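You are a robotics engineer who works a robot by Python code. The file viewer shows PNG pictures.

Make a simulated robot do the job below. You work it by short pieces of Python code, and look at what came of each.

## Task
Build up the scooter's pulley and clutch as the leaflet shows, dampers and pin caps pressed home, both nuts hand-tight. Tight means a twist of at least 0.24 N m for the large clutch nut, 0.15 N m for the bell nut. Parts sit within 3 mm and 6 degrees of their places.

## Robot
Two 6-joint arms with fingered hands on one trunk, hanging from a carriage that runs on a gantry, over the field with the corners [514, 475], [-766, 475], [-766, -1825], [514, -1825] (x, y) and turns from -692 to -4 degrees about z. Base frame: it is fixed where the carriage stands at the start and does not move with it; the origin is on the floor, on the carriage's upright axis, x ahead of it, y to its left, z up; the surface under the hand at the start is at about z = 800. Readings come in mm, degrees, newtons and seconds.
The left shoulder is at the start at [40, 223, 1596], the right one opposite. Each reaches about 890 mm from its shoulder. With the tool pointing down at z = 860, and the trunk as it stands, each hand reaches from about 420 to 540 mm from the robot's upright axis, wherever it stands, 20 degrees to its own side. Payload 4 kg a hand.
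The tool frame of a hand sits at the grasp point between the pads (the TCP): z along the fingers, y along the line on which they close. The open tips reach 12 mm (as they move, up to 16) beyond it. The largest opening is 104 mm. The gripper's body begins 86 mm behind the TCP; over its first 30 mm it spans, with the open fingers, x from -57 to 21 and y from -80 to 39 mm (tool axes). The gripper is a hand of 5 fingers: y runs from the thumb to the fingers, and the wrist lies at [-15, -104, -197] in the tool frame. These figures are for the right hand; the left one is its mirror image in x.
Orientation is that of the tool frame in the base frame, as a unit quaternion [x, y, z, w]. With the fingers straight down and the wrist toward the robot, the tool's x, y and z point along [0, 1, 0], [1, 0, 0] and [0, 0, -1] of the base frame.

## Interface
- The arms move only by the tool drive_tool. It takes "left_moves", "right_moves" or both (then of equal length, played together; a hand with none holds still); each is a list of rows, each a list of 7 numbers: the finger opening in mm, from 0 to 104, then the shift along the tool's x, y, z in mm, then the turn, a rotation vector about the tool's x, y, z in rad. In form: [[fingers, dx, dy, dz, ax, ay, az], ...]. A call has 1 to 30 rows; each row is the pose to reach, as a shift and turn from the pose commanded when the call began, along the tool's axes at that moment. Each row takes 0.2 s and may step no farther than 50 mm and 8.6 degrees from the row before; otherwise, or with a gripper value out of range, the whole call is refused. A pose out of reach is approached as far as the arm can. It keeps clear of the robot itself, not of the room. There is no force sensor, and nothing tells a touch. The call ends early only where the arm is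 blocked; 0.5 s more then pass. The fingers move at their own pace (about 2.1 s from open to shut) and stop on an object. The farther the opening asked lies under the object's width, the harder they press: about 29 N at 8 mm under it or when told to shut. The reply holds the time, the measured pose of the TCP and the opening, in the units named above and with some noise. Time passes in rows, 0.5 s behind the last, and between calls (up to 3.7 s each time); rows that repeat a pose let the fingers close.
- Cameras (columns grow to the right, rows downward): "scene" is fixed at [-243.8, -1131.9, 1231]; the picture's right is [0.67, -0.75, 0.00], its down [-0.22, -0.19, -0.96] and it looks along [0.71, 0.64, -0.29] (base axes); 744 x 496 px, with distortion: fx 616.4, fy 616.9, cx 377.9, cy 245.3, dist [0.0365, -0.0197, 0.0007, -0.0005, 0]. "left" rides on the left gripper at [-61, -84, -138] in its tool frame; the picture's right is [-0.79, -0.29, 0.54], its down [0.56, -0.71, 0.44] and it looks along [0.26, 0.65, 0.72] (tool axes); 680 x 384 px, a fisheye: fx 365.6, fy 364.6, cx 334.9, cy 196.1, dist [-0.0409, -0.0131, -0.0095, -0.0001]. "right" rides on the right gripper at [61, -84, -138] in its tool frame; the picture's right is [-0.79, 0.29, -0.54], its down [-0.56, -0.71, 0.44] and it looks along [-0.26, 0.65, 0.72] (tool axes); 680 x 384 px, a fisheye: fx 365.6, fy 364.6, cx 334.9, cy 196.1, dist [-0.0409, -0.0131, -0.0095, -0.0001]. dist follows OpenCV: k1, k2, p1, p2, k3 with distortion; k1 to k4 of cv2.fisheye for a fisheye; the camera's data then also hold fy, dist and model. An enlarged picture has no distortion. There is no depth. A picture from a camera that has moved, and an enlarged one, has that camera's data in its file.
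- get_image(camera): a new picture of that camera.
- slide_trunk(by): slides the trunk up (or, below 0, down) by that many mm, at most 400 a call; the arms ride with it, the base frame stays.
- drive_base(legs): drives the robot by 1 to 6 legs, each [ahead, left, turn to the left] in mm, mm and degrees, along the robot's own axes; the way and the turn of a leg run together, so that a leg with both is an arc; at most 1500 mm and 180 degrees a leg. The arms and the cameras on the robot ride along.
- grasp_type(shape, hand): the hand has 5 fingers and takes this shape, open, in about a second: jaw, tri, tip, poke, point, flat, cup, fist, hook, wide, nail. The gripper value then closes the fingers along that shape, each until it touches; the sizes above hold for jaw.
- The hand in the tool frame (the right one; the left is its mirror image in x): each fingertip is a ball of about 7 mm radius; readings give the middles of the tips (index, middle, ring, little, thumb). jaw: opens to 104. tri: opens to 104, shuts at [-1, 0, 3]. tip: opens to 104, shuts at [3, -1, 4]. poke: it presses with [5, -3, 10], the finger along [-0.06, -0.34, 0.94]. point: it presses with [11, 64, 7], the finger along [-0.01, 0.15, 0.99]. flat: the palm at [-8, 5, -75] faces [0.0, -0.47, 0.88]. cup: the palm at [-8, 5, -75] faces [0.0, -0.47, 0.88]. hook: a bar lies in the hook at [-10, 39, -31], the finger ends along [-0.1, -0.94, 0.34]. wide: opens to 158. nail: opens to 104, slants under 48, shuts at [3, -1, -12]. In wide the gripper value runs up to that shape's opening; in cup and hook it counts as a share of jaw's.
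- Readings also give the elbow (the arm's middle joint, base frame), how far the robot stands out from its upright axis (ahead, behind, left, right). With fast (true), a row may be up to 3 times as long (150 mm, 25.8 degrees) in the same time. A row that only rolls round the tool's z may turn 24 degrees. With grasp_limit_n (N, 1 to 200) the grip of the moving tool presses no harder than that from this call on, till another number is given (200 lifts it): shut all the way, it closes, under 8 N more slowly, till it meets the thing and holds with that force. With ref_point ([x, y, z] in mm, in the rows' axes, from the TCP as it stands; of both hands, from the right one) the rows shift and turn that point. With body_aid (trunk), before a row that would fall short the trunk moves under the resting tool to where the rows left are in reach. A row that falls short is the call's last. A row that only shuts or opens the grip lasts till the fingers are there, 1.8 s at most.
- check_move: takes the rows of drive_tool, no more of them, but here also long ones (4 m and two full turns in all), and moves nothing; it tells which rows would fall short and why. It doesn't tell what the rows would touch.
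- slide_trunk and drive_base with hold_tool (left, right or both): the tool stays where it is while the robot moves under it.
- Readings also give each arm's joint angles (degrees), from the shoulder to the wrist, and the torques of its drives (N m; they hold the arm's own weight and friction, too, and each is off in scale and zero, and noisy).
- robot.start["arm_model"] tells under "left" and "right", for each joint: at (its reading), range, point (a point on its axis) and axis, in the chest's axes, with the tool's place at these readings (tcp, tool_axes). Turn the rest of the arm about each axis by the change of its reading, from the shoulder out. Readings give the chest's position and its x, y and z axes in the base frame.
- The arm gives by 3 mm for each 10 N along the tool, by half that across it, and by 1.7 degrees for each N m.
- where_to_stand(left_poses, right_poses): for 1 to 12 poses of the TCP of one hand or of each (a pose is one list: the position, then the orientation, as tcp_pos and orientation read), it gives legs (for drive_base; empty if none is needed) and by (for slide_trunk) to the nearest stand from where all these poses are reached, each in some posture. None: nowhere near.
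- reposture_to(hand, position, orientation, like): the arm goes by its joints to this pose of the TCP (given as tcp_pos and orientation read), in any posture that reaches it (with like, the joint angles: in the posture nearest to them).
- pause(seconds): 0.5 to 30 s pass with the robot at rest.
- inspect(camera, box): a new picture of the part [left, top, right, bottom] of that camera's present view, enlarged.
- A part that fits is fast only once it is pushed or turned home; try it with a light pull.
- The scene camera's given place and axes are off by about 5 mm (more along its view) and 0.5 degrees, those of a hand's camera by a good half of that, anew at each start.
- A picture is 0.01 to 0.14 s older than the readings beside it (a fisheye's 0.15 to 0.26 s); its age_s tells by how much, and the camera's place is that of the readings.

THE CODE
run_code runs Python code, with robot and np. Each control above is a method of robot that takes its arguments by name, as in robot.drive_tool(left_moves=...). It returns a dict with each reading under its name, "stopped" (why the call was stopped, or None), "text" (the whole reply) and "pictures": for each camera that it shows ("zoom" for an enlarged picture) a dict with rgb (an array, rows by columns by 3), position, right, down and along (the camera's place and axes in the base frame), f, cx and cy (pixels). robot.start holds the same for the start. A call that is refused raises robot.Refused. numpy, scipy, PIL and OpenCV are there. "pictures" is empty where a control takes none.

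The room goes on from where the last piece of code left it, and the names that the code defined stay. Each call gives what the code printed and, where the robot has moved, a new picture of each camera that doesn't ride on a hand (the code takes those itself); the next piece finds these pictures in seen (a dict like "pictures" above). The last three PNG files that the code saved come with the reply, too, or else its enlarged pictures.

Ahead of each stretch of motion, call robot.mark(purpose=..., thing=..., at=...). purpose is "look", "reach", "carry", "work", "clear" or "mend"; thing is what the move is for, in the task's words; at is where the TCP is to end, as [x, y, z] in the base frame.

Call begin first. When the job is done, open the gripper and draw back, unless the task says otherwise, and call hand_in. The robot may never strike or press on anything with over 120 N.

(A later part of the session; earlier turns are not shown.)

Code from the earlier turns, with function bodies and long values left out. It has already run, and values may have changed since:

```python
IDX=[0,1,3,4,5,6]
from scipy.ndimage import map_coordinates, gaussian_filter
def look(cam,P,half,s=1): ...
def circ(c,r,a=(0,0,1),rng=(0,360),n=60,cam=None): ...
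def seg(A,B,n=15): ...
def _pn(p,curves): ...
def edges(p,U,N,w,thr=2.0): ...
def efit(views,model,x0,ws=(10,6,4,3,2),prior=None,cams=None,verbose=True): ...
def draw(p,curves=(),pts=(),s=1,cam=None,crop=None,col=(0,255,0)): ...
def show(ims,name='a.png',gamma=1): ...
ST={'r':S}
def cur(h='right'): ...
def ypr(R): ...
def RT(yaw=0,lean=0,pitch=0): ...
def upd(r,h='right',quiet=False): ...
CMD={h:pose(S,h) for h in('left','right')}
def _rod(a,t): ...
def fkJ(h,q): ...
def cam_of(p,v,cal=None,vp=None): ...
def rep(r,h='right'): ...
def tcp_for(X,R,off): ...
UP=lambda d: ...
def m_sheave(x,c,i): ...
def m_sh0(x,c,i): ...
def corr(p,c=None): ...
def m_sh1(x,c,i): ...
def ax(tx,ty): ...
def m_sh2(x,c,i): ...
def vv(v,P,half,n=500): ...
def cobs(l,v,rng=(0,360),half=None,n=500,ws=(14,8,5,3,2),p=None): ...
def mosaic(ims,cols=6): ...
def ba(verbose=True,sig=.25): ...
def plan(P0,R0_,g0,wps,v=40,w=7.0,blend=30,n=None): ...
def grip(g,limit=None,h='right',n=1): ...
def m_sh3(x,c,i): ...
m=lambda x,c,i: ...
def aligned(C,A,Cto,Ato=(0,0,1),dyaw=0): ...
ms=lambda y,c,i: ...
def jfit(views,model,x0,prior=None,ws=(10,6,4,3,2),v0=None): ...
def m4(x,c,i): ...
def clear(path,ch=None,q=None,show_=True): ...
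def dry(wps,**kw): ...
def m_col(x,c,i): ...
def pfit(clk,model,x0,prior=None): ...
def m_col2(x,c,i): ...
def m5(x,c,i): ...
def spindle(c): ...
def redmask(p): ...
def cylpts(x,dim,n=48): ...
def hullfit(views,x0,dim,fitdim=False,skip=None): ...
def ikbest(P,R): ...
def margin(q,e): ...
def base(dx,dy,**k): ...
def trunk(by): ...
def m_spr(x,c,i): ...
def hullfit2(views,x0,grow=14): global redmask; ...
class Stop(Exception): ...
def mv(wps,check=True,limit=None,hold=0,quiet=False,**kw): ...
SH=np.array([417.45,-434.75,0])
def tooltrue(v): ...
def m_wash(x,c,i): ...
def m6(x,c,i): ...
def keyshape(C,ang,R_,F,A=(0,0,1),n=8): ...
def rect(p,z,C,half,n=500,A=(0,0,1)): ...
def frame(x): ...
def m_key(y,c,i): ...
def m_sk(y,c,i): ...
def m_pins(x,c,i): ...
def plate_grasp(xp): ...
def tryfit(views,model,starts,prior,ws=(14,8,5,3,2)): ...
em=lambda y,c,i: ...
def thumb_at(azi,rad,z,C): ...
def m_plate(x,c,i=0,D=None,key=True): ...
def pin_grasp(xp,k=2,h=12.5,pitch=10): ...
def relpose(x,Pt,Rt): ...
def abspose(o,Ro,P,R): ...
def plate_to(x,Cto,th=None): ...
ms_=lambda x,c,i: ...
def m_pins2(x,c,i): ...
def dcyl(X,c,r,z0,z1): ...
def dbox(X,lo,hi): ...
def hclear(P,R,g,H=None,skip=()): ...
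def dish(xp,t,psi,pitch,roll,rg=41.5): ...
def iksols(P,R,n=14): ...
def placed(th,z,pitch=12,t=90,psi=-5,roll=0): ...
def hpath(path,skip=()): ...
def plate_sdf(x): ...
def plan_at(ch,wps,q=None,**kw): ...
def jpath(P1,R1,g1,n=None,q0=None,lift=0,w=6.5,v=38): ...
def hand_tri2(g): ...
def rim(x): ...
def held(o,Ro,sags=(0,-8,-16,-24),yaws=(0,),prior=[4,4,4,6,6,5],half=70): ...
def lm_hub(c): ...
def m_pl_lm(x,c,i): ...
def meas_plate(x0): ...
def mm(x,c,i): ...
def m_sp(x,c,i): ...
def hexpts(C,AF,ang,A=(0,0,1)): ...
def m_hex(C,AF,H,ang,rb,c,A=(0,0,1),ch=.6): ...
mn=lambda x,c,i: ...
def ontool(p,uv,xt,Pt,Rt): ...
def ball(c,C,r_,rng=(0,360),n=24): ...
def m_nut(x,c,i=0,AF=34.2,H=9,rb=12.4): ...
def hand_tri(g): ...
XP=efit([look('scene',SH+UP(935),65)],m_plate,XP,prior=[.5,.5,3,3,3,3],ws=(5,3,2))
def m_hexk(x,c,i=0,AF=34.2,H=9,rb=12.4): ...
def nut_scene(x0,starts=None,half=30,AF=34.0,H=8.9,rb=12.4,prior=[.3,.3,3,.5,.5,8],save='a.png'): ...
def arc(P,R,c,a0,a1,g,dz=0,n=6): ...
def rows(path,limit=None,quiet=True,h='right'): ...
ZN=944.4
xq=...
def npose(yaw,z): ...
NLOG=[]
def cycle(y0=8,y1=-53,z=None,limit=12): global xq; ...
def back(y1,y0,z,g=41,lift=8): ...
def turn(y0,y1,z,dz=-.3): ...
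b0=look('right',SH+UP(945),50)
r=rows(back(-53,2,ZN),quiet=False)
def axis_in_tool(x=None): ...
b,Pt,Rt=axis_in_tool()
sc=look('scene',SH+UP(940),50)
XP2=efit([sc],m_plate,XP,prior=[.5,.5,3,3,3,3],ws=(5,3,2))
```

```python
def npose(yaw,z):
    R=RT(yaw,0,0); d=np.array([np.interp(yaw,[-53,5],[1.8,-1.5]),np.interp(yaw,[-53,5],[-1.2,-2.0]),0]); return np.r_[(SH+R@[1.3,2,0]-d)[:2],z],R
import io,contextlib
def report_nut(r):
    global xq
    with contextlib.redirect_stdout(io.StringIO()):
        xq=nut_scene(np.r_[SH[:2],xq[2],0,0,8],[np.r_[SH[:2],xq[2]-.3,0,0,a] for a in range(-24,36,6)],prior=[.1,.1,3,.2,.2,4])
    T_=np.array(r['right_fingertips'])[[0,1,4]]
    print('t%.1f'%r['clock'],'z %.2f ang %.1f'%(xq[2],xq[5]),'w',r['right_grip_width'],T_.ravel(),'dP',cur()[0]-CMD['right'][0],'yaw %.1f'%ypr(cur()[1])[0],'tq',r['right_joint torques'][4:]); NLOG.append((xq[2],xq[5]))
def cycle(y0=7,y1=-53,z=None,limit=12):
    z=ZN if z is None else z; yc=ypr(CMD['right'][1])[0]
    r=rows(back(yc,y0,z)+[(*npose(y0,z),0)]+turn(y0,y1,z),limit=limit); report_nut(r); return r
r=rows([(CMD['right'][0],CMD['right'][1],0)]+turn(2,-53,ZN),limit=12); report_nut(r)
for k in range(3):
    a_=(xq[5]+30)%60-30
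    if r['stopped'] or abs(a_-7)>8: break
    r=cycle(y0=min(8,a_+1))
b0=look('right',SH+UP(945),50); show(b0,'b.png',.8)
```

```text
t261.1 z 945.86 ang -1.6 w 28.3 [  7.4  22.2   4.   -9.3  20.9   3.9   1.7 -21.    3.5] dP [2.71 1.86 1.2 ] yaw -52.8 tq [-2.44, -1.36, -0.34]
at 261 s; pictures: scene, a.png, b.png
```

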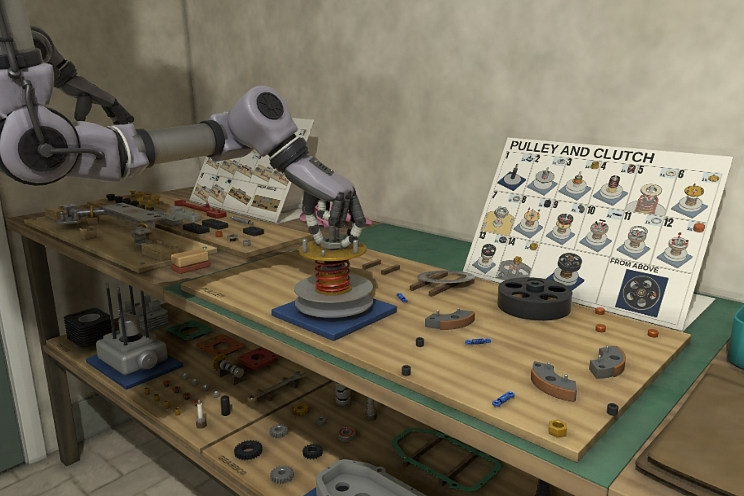

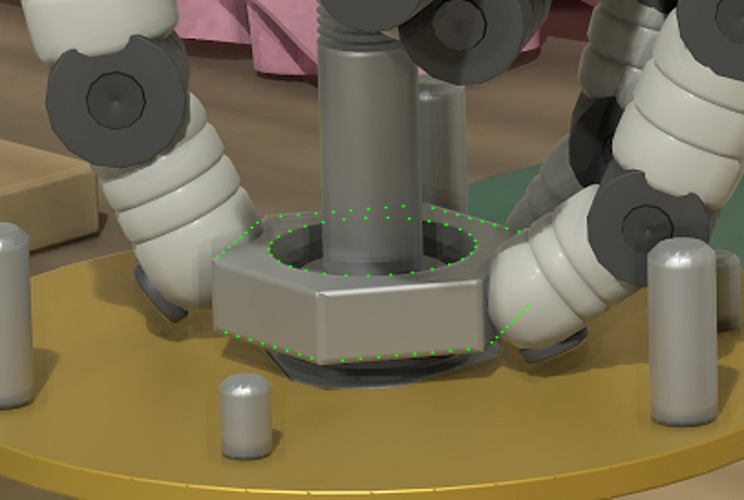

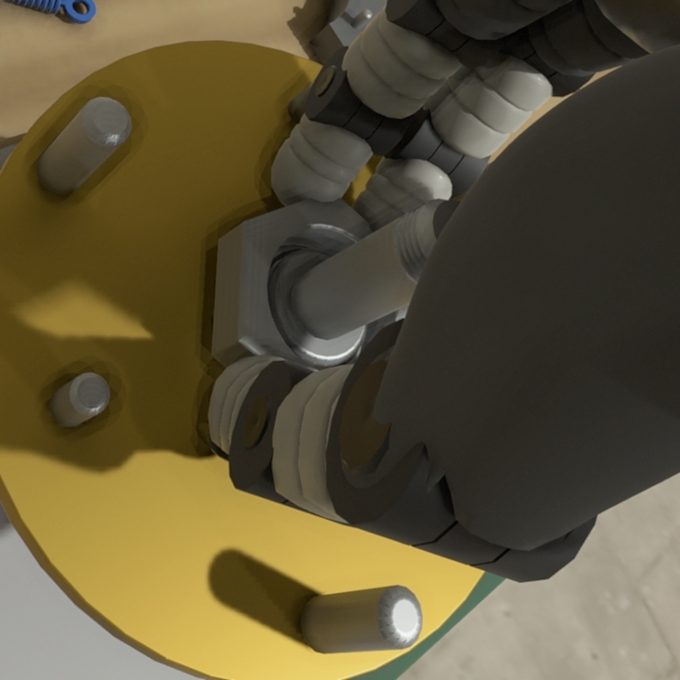

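```python
def npose(yaw,z):
    R=RT(yaw,0,0); return np.r_[(SH+R@[1.3,2,0]-[-1.5,-1.9,0])[:2],z],R
for k in range(6):
    a_=(xq[5]+30)%60-30
    if r['stopped'] or not -8<a_<14: break
    r=cycle(y0=float(np.clip(a_+3,0,8)),y1=-54)
b0=look('right',SH+UP(945),50); show(b0,'b.png',.8)
```

```text
t266.7 z 945.58 ang -2.1 w 26.8 [  6.9  20.2   4.2  -9.3  20.9   3.9   0.3 -22.3   3.1] dP [0.42 1.1  0.3 ] yaw -53.7 tq [-1.54, -0.48, -0.19]
t272.5 z 945.35 ang -0.3 w 27.2 [  6.9  20.2   4.2  -9.3  20.9   3.9   1.1 -22.2   3.1] dP [0.72 2.   0.1 ] yaw -53.6 tq [-2.06, -0.85, -0.19]
t278.8 z 945.06 ang -1.9 w 29.5 [  6.5  19.2   3.8  -9.6  19.9   4.2   1.  -22.3   1.2] dP [0.62 1.7  0.6 ] yaw -54.0 tq [-1.85, -0.83, -0.26]
t284.5 z 944.82 ang -0.4 w 26.6 [  7.   19.7   4.  -10.2  20.9   4.6   1.2 -21.7   2.4] dP [0.52 1.8  0.1 ] yaw -53.6 tq [-1.87, -0.36, -0.18]
t290.4 z 944.57 ang -0.9 w 24.6 [  7.   19.7   4.  -10.2  20.9   4.6   1.2 -21.7   2.4] dP [0.92 1.9  0.8 ] yaw -54.1 tq [-1.79, -0.54, -0.17]
t296.5 z 944.27 ang -2.2 w 26.4 [  7.9  18.7   4.1 -10.2  20.9   4.6   1.2 -21.7   2.4] dP [1.22 0.9  1.1 ] yaw -54.0 tq [-2.12, -0.75, -0.25]
at 296 s; pictures: scene, a.png, b.png
```

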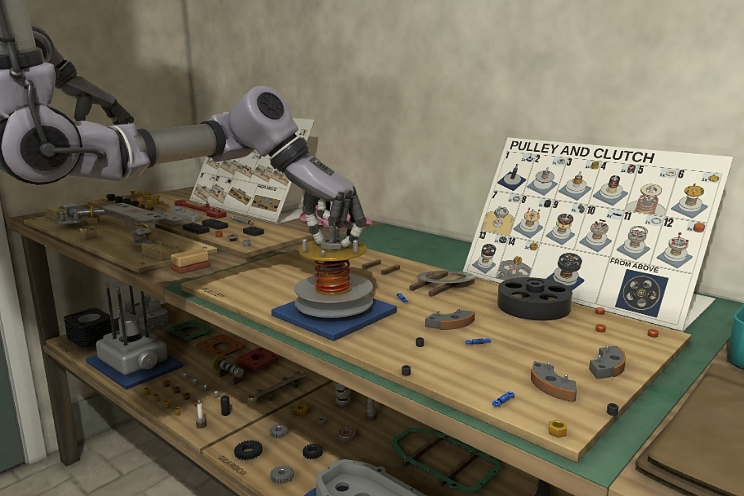

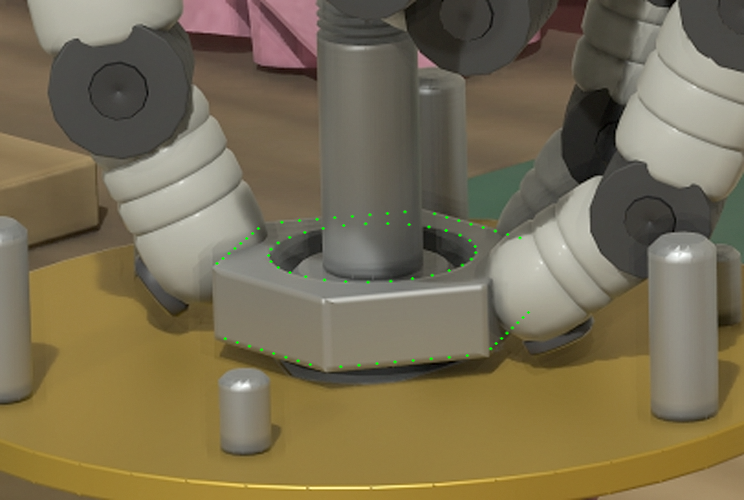

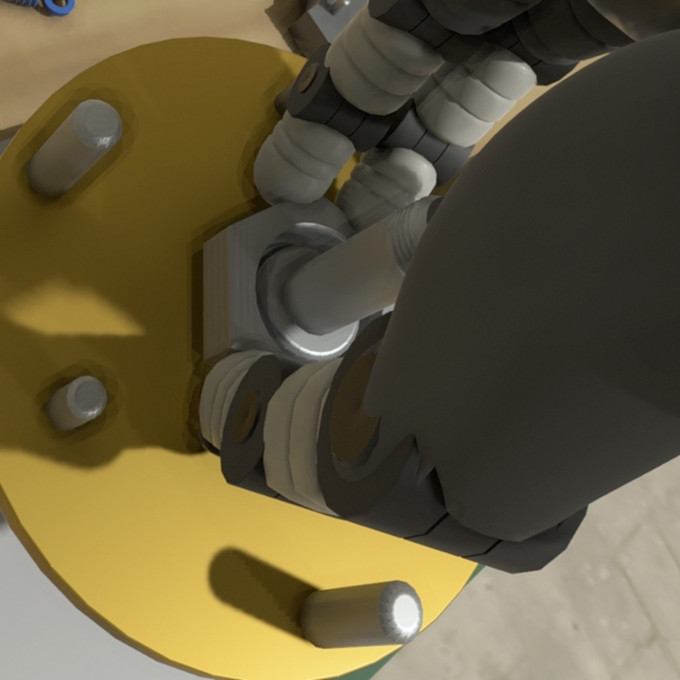

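```python
for k in range(11):
    a_=(xq[5]+30)%60-30
    if r['stopped'] or not -8<a_<4 or xq[2]<941.8: break
    ZN=float(np.clip(xq[2]+.3,943.5,944.2))
    r=cycle(y0=float(np.clip(a_+3,0,8)),y1=-54)
b0=look('right',SH+UP(945),50); show(b0,'b.png',.8)
```

```text
t302.5 z 944.05 ang -9.2 w 27.2 [  6.5  19.7   3.3 -10.2  20.9   4.6   0.1 -21.6   2.9] dP [0.82 0.6  1.1 ] yaw -53.9 tq [-2.07, -0.82, -0.32]
at 302 s; pictures: scene, a.png, b.png
```

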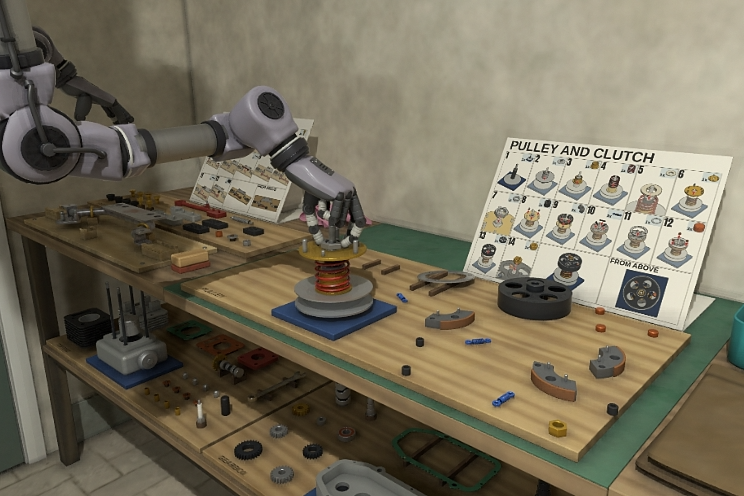

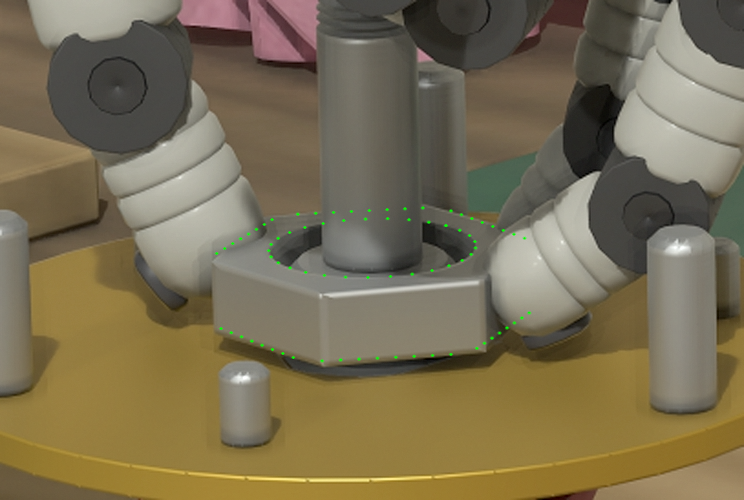

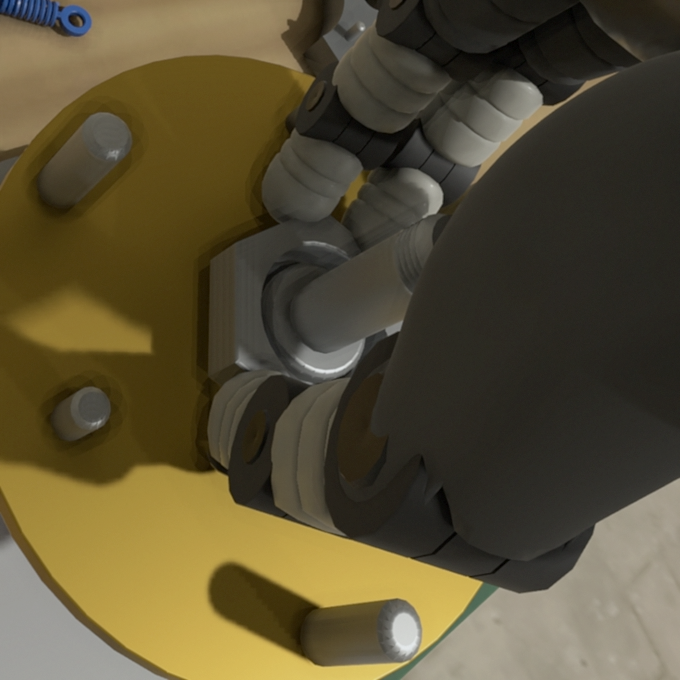

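```python
def m_nutv(x,c,i=0,AF=34.0,H=8.9,rb=12.4):
    C=np.r_[SH[:2],x[0]]; K=hexpts(C,AF,x[1]); out=[circ(C,rb,rng=(-100,100),cam=c,n=20)]; d=c['position']-C; d[2]=0; d/=np.linalg.norm(d)
    for k in range(6):
        n=(K[k]+K[k+1])/2-C; n/=np.linalg.norm(n)
        if n@d>.45: s_=seg(K[k],K[k+1],12)[1:-1]; out+=[s_-UP(H-.3),s_-UP(.3)]
        if (K[k]-C)@d>.3*AF/np.sqrt(3): out.append(seg(K[k]-UP(1.5),K[k]-UP(H-1),10))
    return out
def nut_za(z0,angs=range(-30,30,5),half=30,mm=m_nutv):
    sc=look('scene',np.r_[SH[:2],z0],half); c=corr(sc); best=None
    for a in np.arange(-30,30,.5):
        for z in z0+np.arange(-.6,.41,.1):
            U,N=_pn(c,mm([z,a],c)); 
            if 'sm' not in sc: edges(sc,U,N,2)
            g=np.linalg.norm(np.stack([map_coordinates(sc['sm'][...,k],[(U+N*1.2)[:,1],(U+N*1.2)[:,0]],order=1)-map_coordinates(sc['sm'][...,k],[(U-N*1.2)[:,1],(U-N*1.2)[:,0]],order=1) for k in range(3)],-1),axis=1)
            s_=np.sqrt(g).mean()
            if best is None or s_>best[0]: best=(s_,z,a)
    show(draw(sc,mm(best[1:],c)),'a.png',.8); return best[1:]
def report_nut(r):
    z,a=nut_za(xq[2]-.15); xq[2],xq[5]=z,a
    T_=np.array(r['right_fingertips'])[[0,1,4]]
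    print('t%.1f'%r['clock'],'z %.2f ang %.1f'%(z,a),'w',r['right_grip_width'],T_.ravel(),'dP',cur()[0]-CMD['right'][0],'yaw %.1f'%ypr(cur()[1])[0],'tq',r['right_joint torques'][4:]); NLOG.append((z,a))
xq[2]=944.2; report_nut(r)
```

```text
t302.5 z 943.85 ang -2.0 w 27.2 [  6.5  19.7   3.3 -10.2  20.9   4.6   0.1 -21.6   2.9] dP [0.82 0.6  1.1 ] yaw -53.9 tq [-2.07, -0.82, -0.32]
at 302 s; pictures: a.png
```

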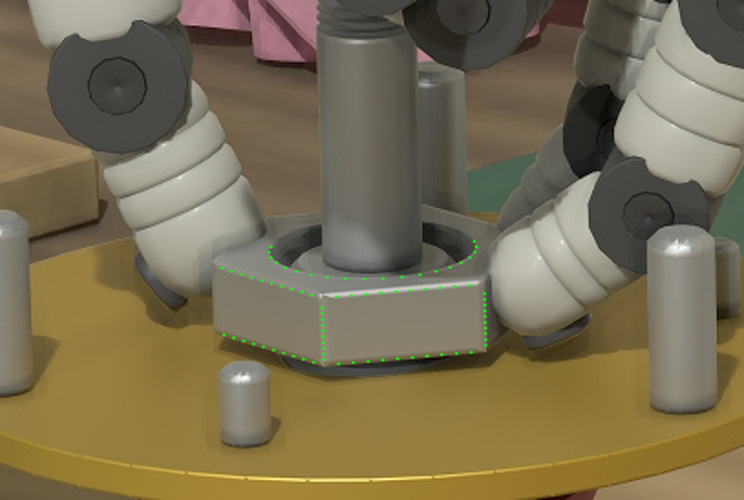

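```python
for k in range(11):
    a_=xq[5]
    if r['stopped'] or not -8<a_<3.5 or xq[2]<941.55: break
    ZN=float(np.clip(xq[2]+.3,943.5,944.2))
    r=cycle(y0=float(np.clip(a_+3,0,8)),y1=-54)
b0=look('right',SH+UP(945),50); show(b0,'b.png',.8)
```

```text
t308.5 z 943.50 ang -2.5 w 27.0 [  6.5  19.7   3.3  -9.4  20.    3.4   0.5 -22.9   3.5] dP [-0.78  0.6   0.15] yaw -54.0 tq [-1.62, -0.45, -0.15]
t314.3 z 943.35 ang 4.0 w 28.4 [  7.2  21.5   3.7 -10.   20.8   3.8   0.5 -22.9   3.5] dP [-0.58  0.6   0.2 ] yaw -53.6 tq [-1.51, -0.56, -0.18]
at 314 s; pictures: scene, a.png, b.png
```

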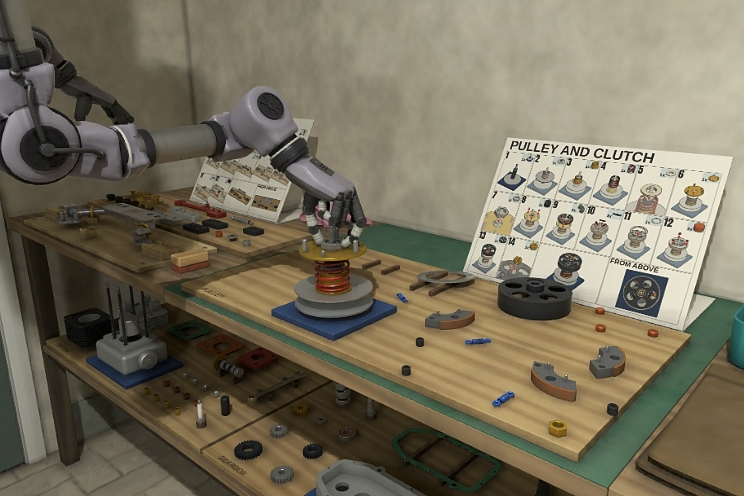

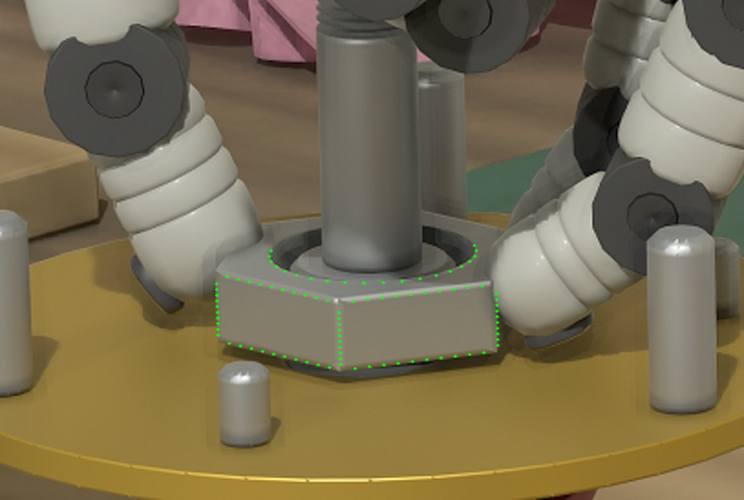

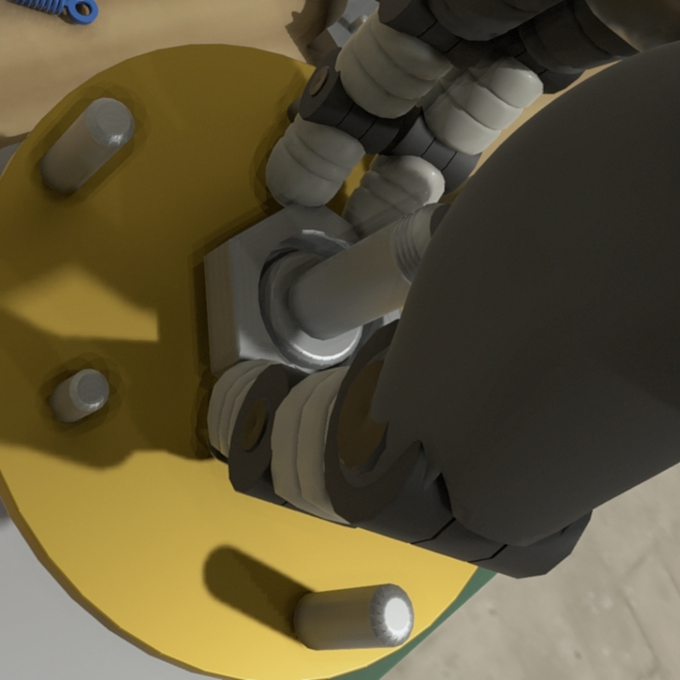

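```python
for k in range(9):
    a_=xq[5]
    if r['stopped'] or not -8<a_<10 or xq[2]<941.55: break
    ZN=float(np.clip(xq[2]+.3,943.3,944.2))
    r=cycle(y0=float(np.clip(a_+2,0,8)),y1=-54)
b0=look('right',SH+UP(945),50); show(b0,'b.png',.8)
```

```text
t319.9 z 943.10 ang 1.0 w 26.5 [  7.3  20.    4.4 -10.   20.8   3.8   0.6 -22.6   3.3] dP [1.82 1.1  0.75] yaw -53.5 tq [-1.75, -0.73, -0.21]
t325.9 z 942.85 ang 2.0 w 28.7 [  6.8  20.5   4.1 -10.   20.8   3.8   1.  -22.3   2.6] dP [-0.28  1.2   0.9 ] yaw -53.9 tq [-1.95, -0.4, -0.17]
t331.6 z 942.60 ang 3.5 w 25.8 [  7.2  19.9   5.2 -10.3  19.5   3.6   0.1 -24.    3.3] dP [ 1.12  0.1  -0.1 ] yaw -53.7 tq [-1.58, -0.46, -0.14]
t337.7 z 942.35 ang 1.0 w 27.6 [  6.6  20.5   3.5 -10.3  19.5   3.6   0.9 -23.1   2.8] dP [0.32 1.1  1.3 ] yaw -53.6 tq [-1.18, -0.68, -0.19]
t343.4 z 942.10 ang 0.5 w 27.2 [  7.2  20.9   4.  -10.   21.9   3.8  -0.6 -22.8   3.1] dP [ 0.02  1.1  -0.3 ] yaw -53.9 tq [-1.98, -0.69, -0.22]
t349.2 z 941.85 ang 3.5 w 26.0 [  7.2  20.9   4.  -10.   21.9   3.8  -1.5 -22.7   3.7] dP [ 0.82  0.1  -0.1 ] yaw -54.0 tq [-1.62, -0.82, -0.22]
t354.9 z 941.60 ang 2.5 w 30.1 [  7.2  20.9   4.  -10.   21.9   3.8   0.3 -22.4   3.1] dP [ 0.52  0.5  -0.2 ] yaw -53.7 tq [-1.48, -0.63, -0.19]
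t360.3 z 941.55 ang 16.5 w 27.3 [  6.7  16.1   3.   -9.6  19.3   2.7  -1.2 -18.    3.1] dP [ 1.52 -1.1   4.9 ] yaw -53.7 tq [-0.34, -0.66, -0.07]
at 360 s; pictures: scene, a.png, b.png
```

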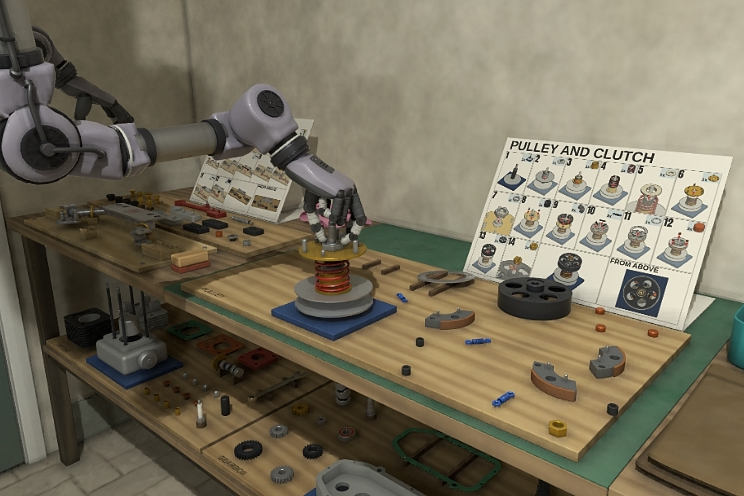

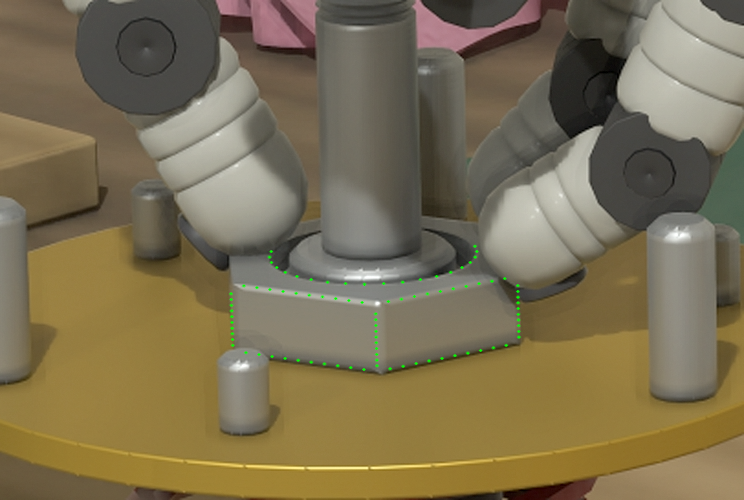

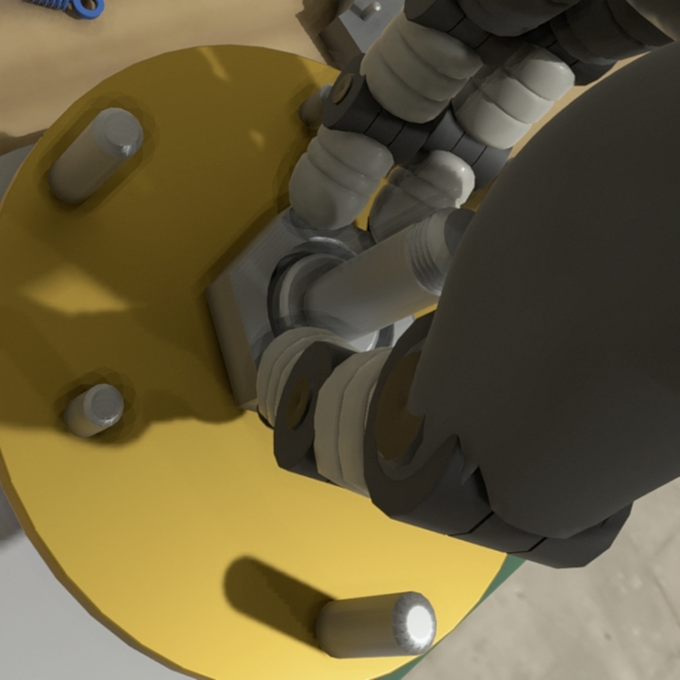

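```python
pth=back(-54,9,943.3,g=42,lift=8); pth[0]=(pth[0][0]+UP(3),pth[0][1],38)
r=rows(pth+[(*npose(9,940.8),40)],quiet=False); print(r['right_joint torques'],r['right_fingertips'])
sc=look('scene',SH+UP(940),30); show(sc,'c.png',.8)
r=rows([(*npose(9,940.8),0)]*3,limit=200,quiet=False); print(r['right_joint torques'],r['right_fingertips']); rA=r
sc=look('scene',SH+UP(940),30); show(sc,'b.png',.8); print(nut_za(941.6))
```

```text
t=363.0  [ 420.8 -431.5  941.6] ypr [ 9.08  0.06 -0.25] | -cmd [ 0.08 -0.25  0.8 ] [ 0.1  -0.24  0.08] w 40.6 q [ -6  10   0 104  15 -61  -8] cz 1472.6
[7.09, 1.91, -0.03, 6.51, -0.36, 0.35, -0.09] [[7.9, 25.8, 3.9], [-9.4, 27.2, 4.4], [-26.3, -6.8, -55.6], [-41.9, -10.4, -62.3], [0.0, -28.5, 2.8]]
t=364.1  [ 420.1 -431.   941.9] ypr [9.41 0.19 0.31] | -cmd [-0.62  0.25  1.1 ] [0.14 0.34 0.41] w 31.7 q [ -6  10   0 104  15 -61  -8] cz 1472.5
[6.76, 3.33, -0.28, 6.83, -0.61, 0.61, -0.12] [[6.5, 19.6, 3.8], [-9.4, 21.6, 4.2], [-26.3, -6.8, -55.6], [-41.9, -10.4, -62.3], [0.9, -27.3, 3.4]]
(np.float64(941.5), np.float64(18.0))
at 364 s; pictures: scene, c.png, b.png, a.png
```

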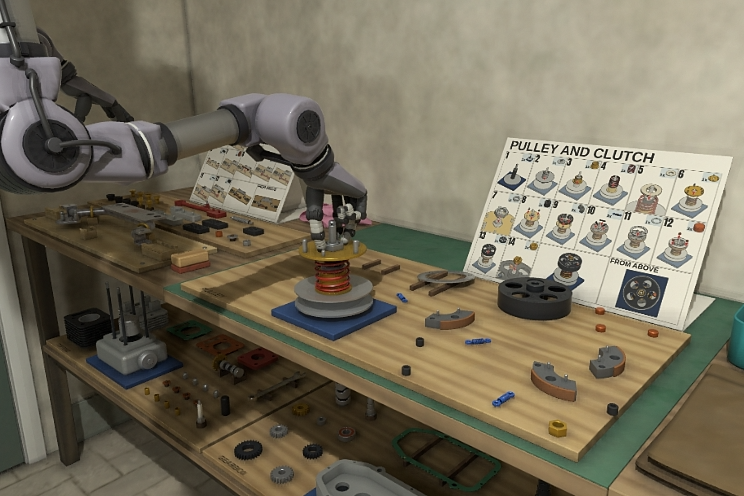

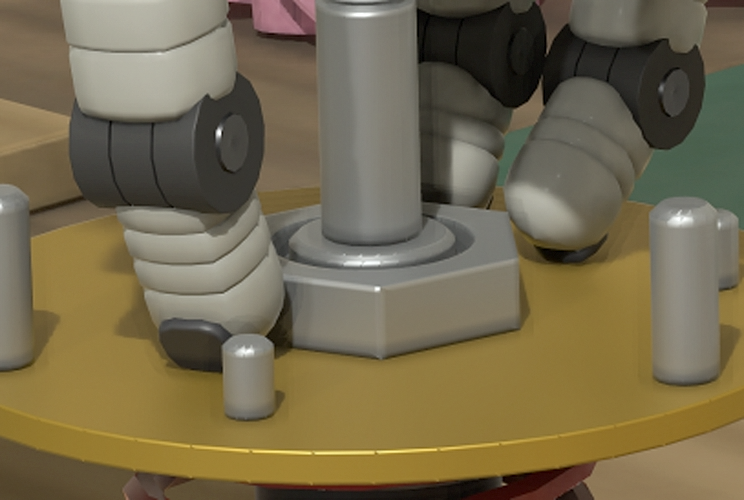

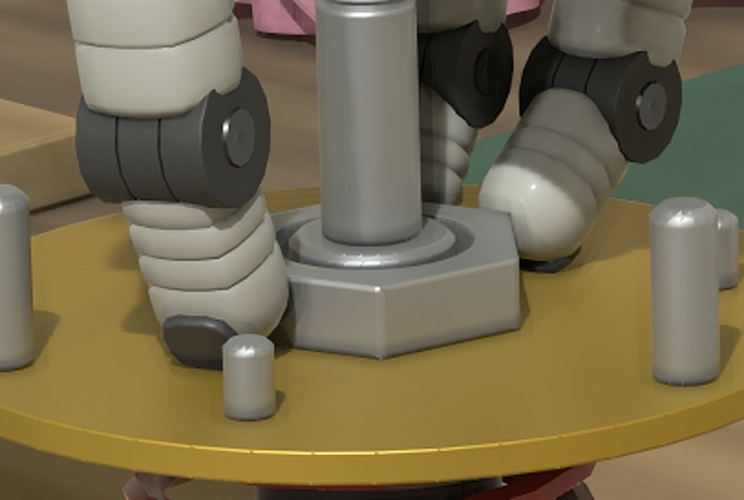

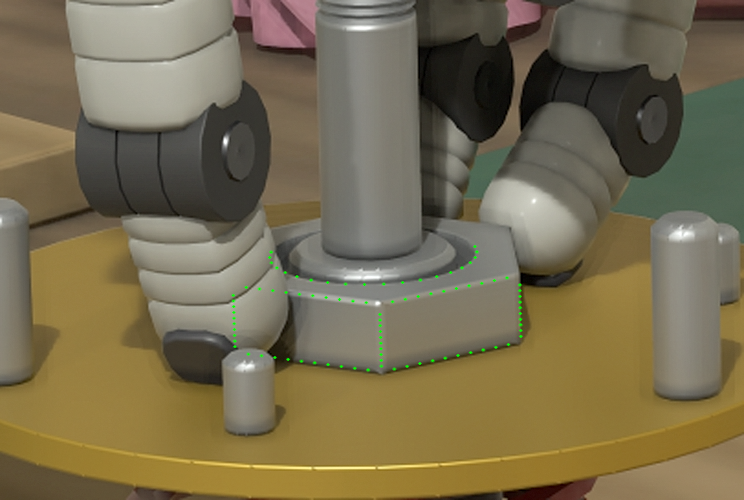

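```python
def wrench(r1,r0,h='right'):
    "force on the hand and moment about the TCP, from the change of the drive torques (rough)"
    q=np.array(r1[h+'_joint angles']); p,R,J=fkJ(h,q); J=np.vstack([J[:3]/1000,J[3:]/200]); dt=(np.array(r1[h+'_joint torques'])-np.array(r0[h+'_joint torques']))[IDX]
    return np.linalg.solve(J.T,-dt)
r=rows([(*npose(y,940.6),0) for y in(6,2,-2,-5,-7,-7)],quiet=False); print(r['right_joint torques'],r['right_fingertips'],wrench(r,rA))
print(nut_za(941.6))
b0=look('right',SH+UP(940),50); show(b0,'b.png',.8)
```

```text
t=365.4  [ 420.6 -429.3  942.7] ypr [-6.    0.49  0.03] | -cmd [-0.49  2.5   2.1 ] [ 0.49 -0.03  1.  ] w 23.8 q [ -6   5   0 103   0 -60   8] cz 1471.6
[8.0, 2.92, -0.28, 6.72, -1.46, 0.48, 0.11] [[7.4, 17.0, 3.0], [-9.4, 21.6, 4.2], [-27.5, -5.1, -64.7], [-43.1, -8.2, -69.9], [-4.4, -23.6, 3.2]] [-4.02 -3.74  0.14  1.51 -0.83  1.24]
(np.float64(941.5), np.float64(14.5))
at 365 s; pictures: scene, a.png, b.png
```

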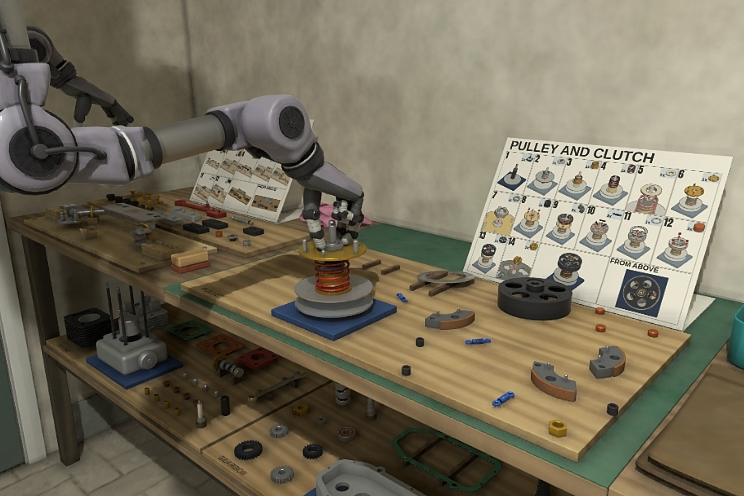

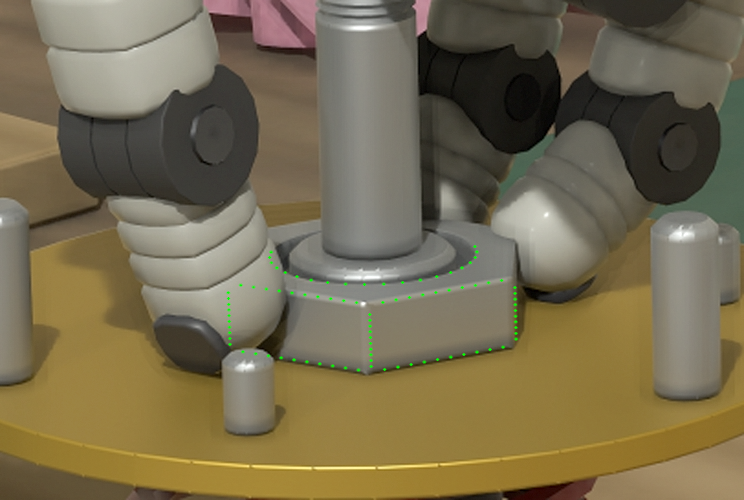

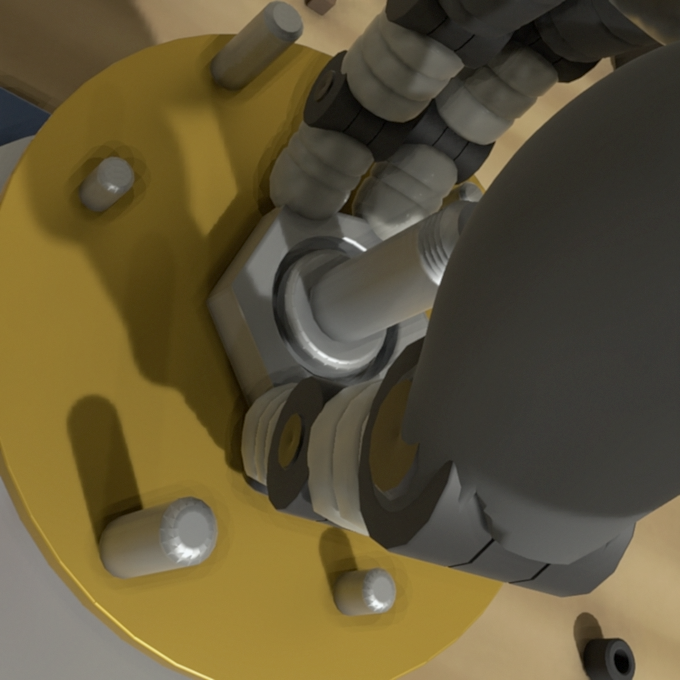

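```python
r=rows([(*npose(y,940.2),0) for y in(-10,-13,-15,-15)],quiet=False); print(r['right_joint torques'],r['right_fingertips'],wrench(r,rA)); rB=r
print(nut_za(941.6))
b0=look('right',SH+UP(940),50); show(b0,'b.png',.8)
```

```text
t=366.5  [ 420.  -433.4  941.8] ypr [-13.97   0.21   0.27] | -cmd [-1.22 -1.29  1.6 ] [0.27 0.21 1.03] w 23.2 q [ -6   2   0 102  -8 -60  16] cz 1471.5
[7.75, 0.2, 0.04, 7.43, -0.46, 0.69, 0.3] [[6.8, 17.9, 3.7], [-9.5, 20.1, 3.3], [-26.8, -5.1, -66.2], [-43.0, -6.8, -70.2], [-3.1, -23.8, 3.2]] [-1.45 -9.57 -1.25  1.53 -0.29  1.26]
(np.float64(941.5), np.float64(-22.5))
at 367 s; pictures: scene, a.png, b.png
```

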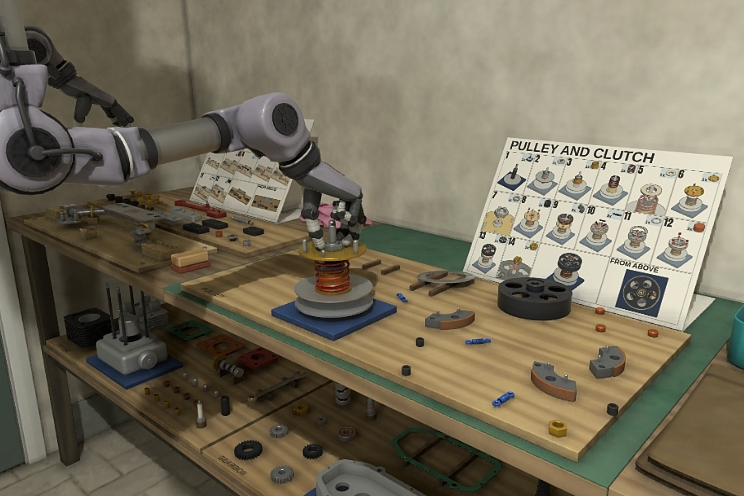

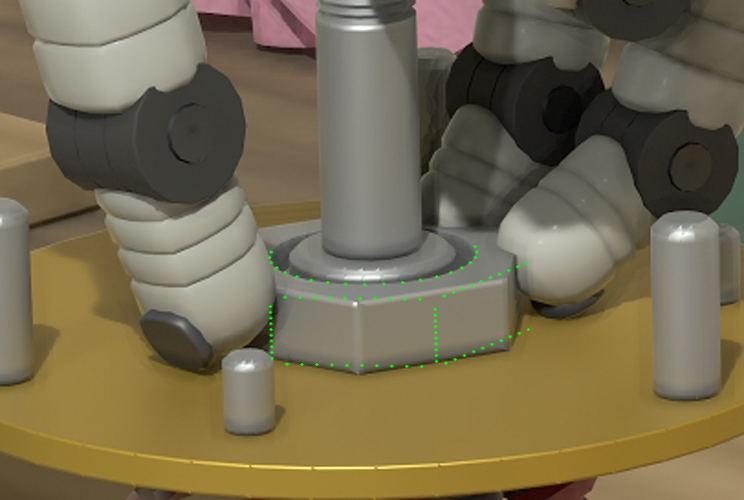

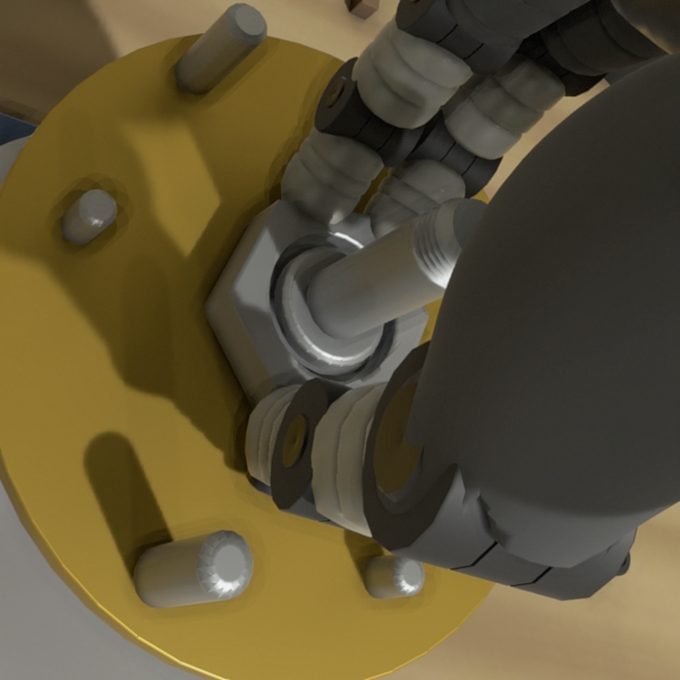

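```python
rB2=upd(robot.pause(seconds=.5))
robot.mark(purpose='clear',thing='clutch nut',at=[float(v) for v in npose(-15,948)[0]])
P,R=CMD['right']
r=rows([(P,R,44),(P+UP(4),R,46),(P+UP(7),R,46),(P+UP(7),R,46)],quiet=False); rC=r
print(rB['right_joint torques'],rB2['right_joint torques'],rC['right_joint torques'],sep='\n'); print(wrench(rB,rC),wrench(rB2,rC))
q=np.array(r['right_joint angles']); p,R_,J=fkJ('right',q); print(np.vstack([J[:3]/1000,J[3:]/200]).T)
sc=look('scene',np.r_[SH[:2],941.6],30); show(sc,'a.png',.8)
```

```text
t=367.0  [ 420.1 -433.5  941.8] ypr [-13.97   0.14   0.18] | -cmd [-1.12 -1.39  1.6 ] [0.18 0.14 1.03] w 23.2 q [ -6   2   0 102  -8 -60  16] cz 1471.5
t=369.7  [ 419.  -430.1  945.8] ypr [-14.79   0.21   0.27] | -cmd [-2.22  2.01 -1.4 ] [0.27 0.21 0.21] w 47.0 q [ -6   2   0 103  -8 -62  17] cz 1471.5
[7.75, 0.2, 0.04, 7.43, -0.46, 0.69, 0.3]
[8.38, 0.31, -0.06, 7.35, -0.29, 0.71, 0.31]
[8.49, 1.68, -0.23, 7.82, -1.23, 0.73, -0.07]
[ 0.95 -2.24  1.25 -0.27  0.28  0.17] [-1.1  -1.48  1.45 -0.54 -0.1   0.03]
[[ 0.53  0.    0.41  0.   -1.    0.  ]
 [ 0.01 -0.48  0.08 -0.99  0.    0.1 ]
 [ 0.18  0.01  0.41  0.   -1.    0.03]
 [ 0.01  0.2  -0.07  0.99  0.01  0.12]
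 [ 0.2   0.02  0.1  -0.01 -0.98  0.17]
 [ 0.02  0.03  0.01  0.58 -0.15 -0.8 ]]
at 370 s; pictures: scene, a.png
```

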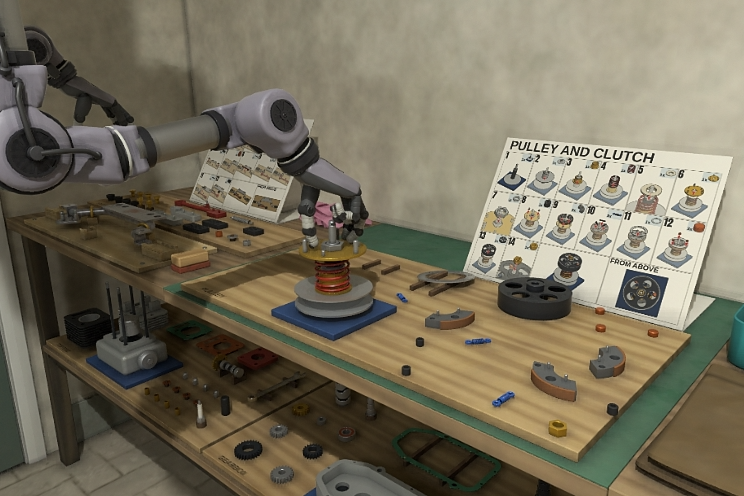

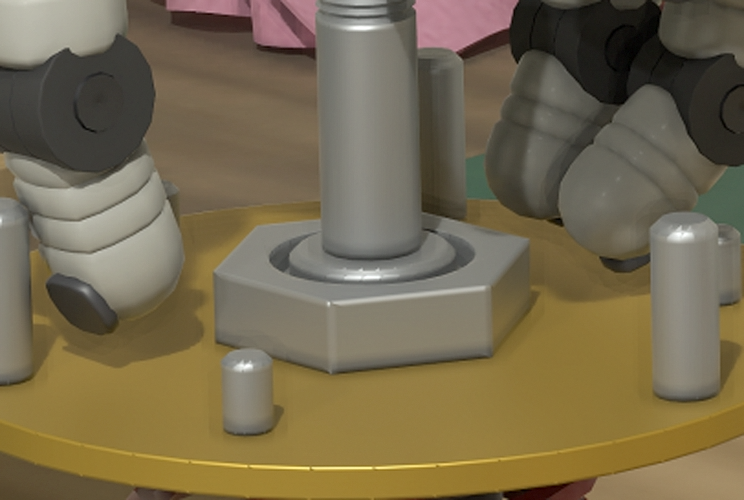

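```python
def corner_ang(z=941.55,guess=0,half=30,AF=34.0,H=8.9,save='a.png',span=25):
    "the nut's angle from its near upright edges"
    sc=look('scene',np.r_[SH[:2],z],half); c=corr(sc); edges(sc,np.array([[5.,5]]),np.array([[1.,0]]),2); best=None
    d=c['position']-SH; az=np.degrees(np.arctan2(d[1],d[0]))
    for a in np.arange(guess-span,guess+span,.25):
        K=hexpts(np.r_[SH[:2],z],AF,a); t=(a+30+60*np.arange(6)-az+180)%360-180; k=abs(t).argmin()
        cur_=[seg(K[k]-UP(1.5),K[k]-UP(H-1),12)]+[seg(K[k],K[j],12)[1:7]-UP(h) for j in((k+1)%6,(k-1)%6) for h in(.3,H-.3)]
        U,N=_pn(c,cur_); g=np.linalg.norm(np.stack([map_coordinates(sc['sm'][...,k],[(U+N*1.5)[:,1],(U+N*1.5)[:,0]],order=1)-map_coordinates(sc['sm'][...,k],[(U-N*1.5)[:,1],(U-N*1.5)[:,0]],order=1) for k in range(3)],-1),axis=1)
        s_=np.sqrt(g).mean()
        if best is None or s_>best[0]: best=(s_,a,cur_)
    if save: show(draw(sc,best[2]),save,.8)
    return float(best[1])
print(corner_ang(guess=0,save=None))
robot.mark(purpose='work',thing='clutch nut',at=[float(v) for v in npose(3,941)[0]])
r=rows([(*npose(-8,948),43),(*npose(-1,947),42),(*npose(3,944),42),(*npose(3,941.2),41),(*npose(3,941.2),41)],quiet=False); r0=r
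r=rows([(*npose(3,941.2),0)]*3,limit=200,quiet=False); print(r['right_joint torques'],r['right_fingertips'],corner_ang(guess=0,save='c.png')); rA=r
r=rows([(*npose(y,941),0) for y in(0,-4,-8,-11,-13,-13)],quiet=False); print(r['right_joint torques'],r['right_fingertips'],corner_ang(guess=-8))
b0=look('right',SH+UP(940),50); show(b0,'b.png',.8)
```

```text
-0.5
t=371.0  [ 419.4 -429.8  942.5] ypr [ 3.08 -0.   -0.16] | -cmd [-1.48  1.65  1.3 ] [ 0.   -0.16  0.08] w 40.5 q [ -6   8   0 104   9 -60  -1] cz 1471.5
t=372.6  [ 418.5 -429.2  942. ] ypr [ 3.24  0.32 -0.01] | -cmd [-2.38  2.25  0.8 ] [0.32 0.01 0.24] w 23.4 q [ -6   8   0 104   9 -61  -2] cz 1471.5
[8.7, 4.05, 0.02, 6.55, -1.23, 0.83, -0.2] [[6.6, 18.9, 2.6], [-9.4, 19.8, 4.4], [-25.5, -7.1, -60.8], [-42.3, -9.4, -66.4], [-1.1, -22.6, 2.8]] -2.25
t=374.0  [ 420.6 -429.5  941.8] ypr [-12.5    0.32   0.04] | -cmd [-0.59  2.53  0.8 ] [ 0.32 -0.04  0.5 ] w 23.0 q [ -6   2   0 102  -6 -60  15] cz 1470.8
[7.96, 2.8, -0.22, 6.39, -1.53, 0.39, 0.03] [[8.1, 18.1, 3.3], [-10.3, 21.2, 4.2], [-27.2, -3.9, -65.9], [-43.1, -6.9, -70.4], [-2.7, -21.8, 3.6]] -13.0
at 374 s; pictures: scene, c.png, a.png, b.png
```

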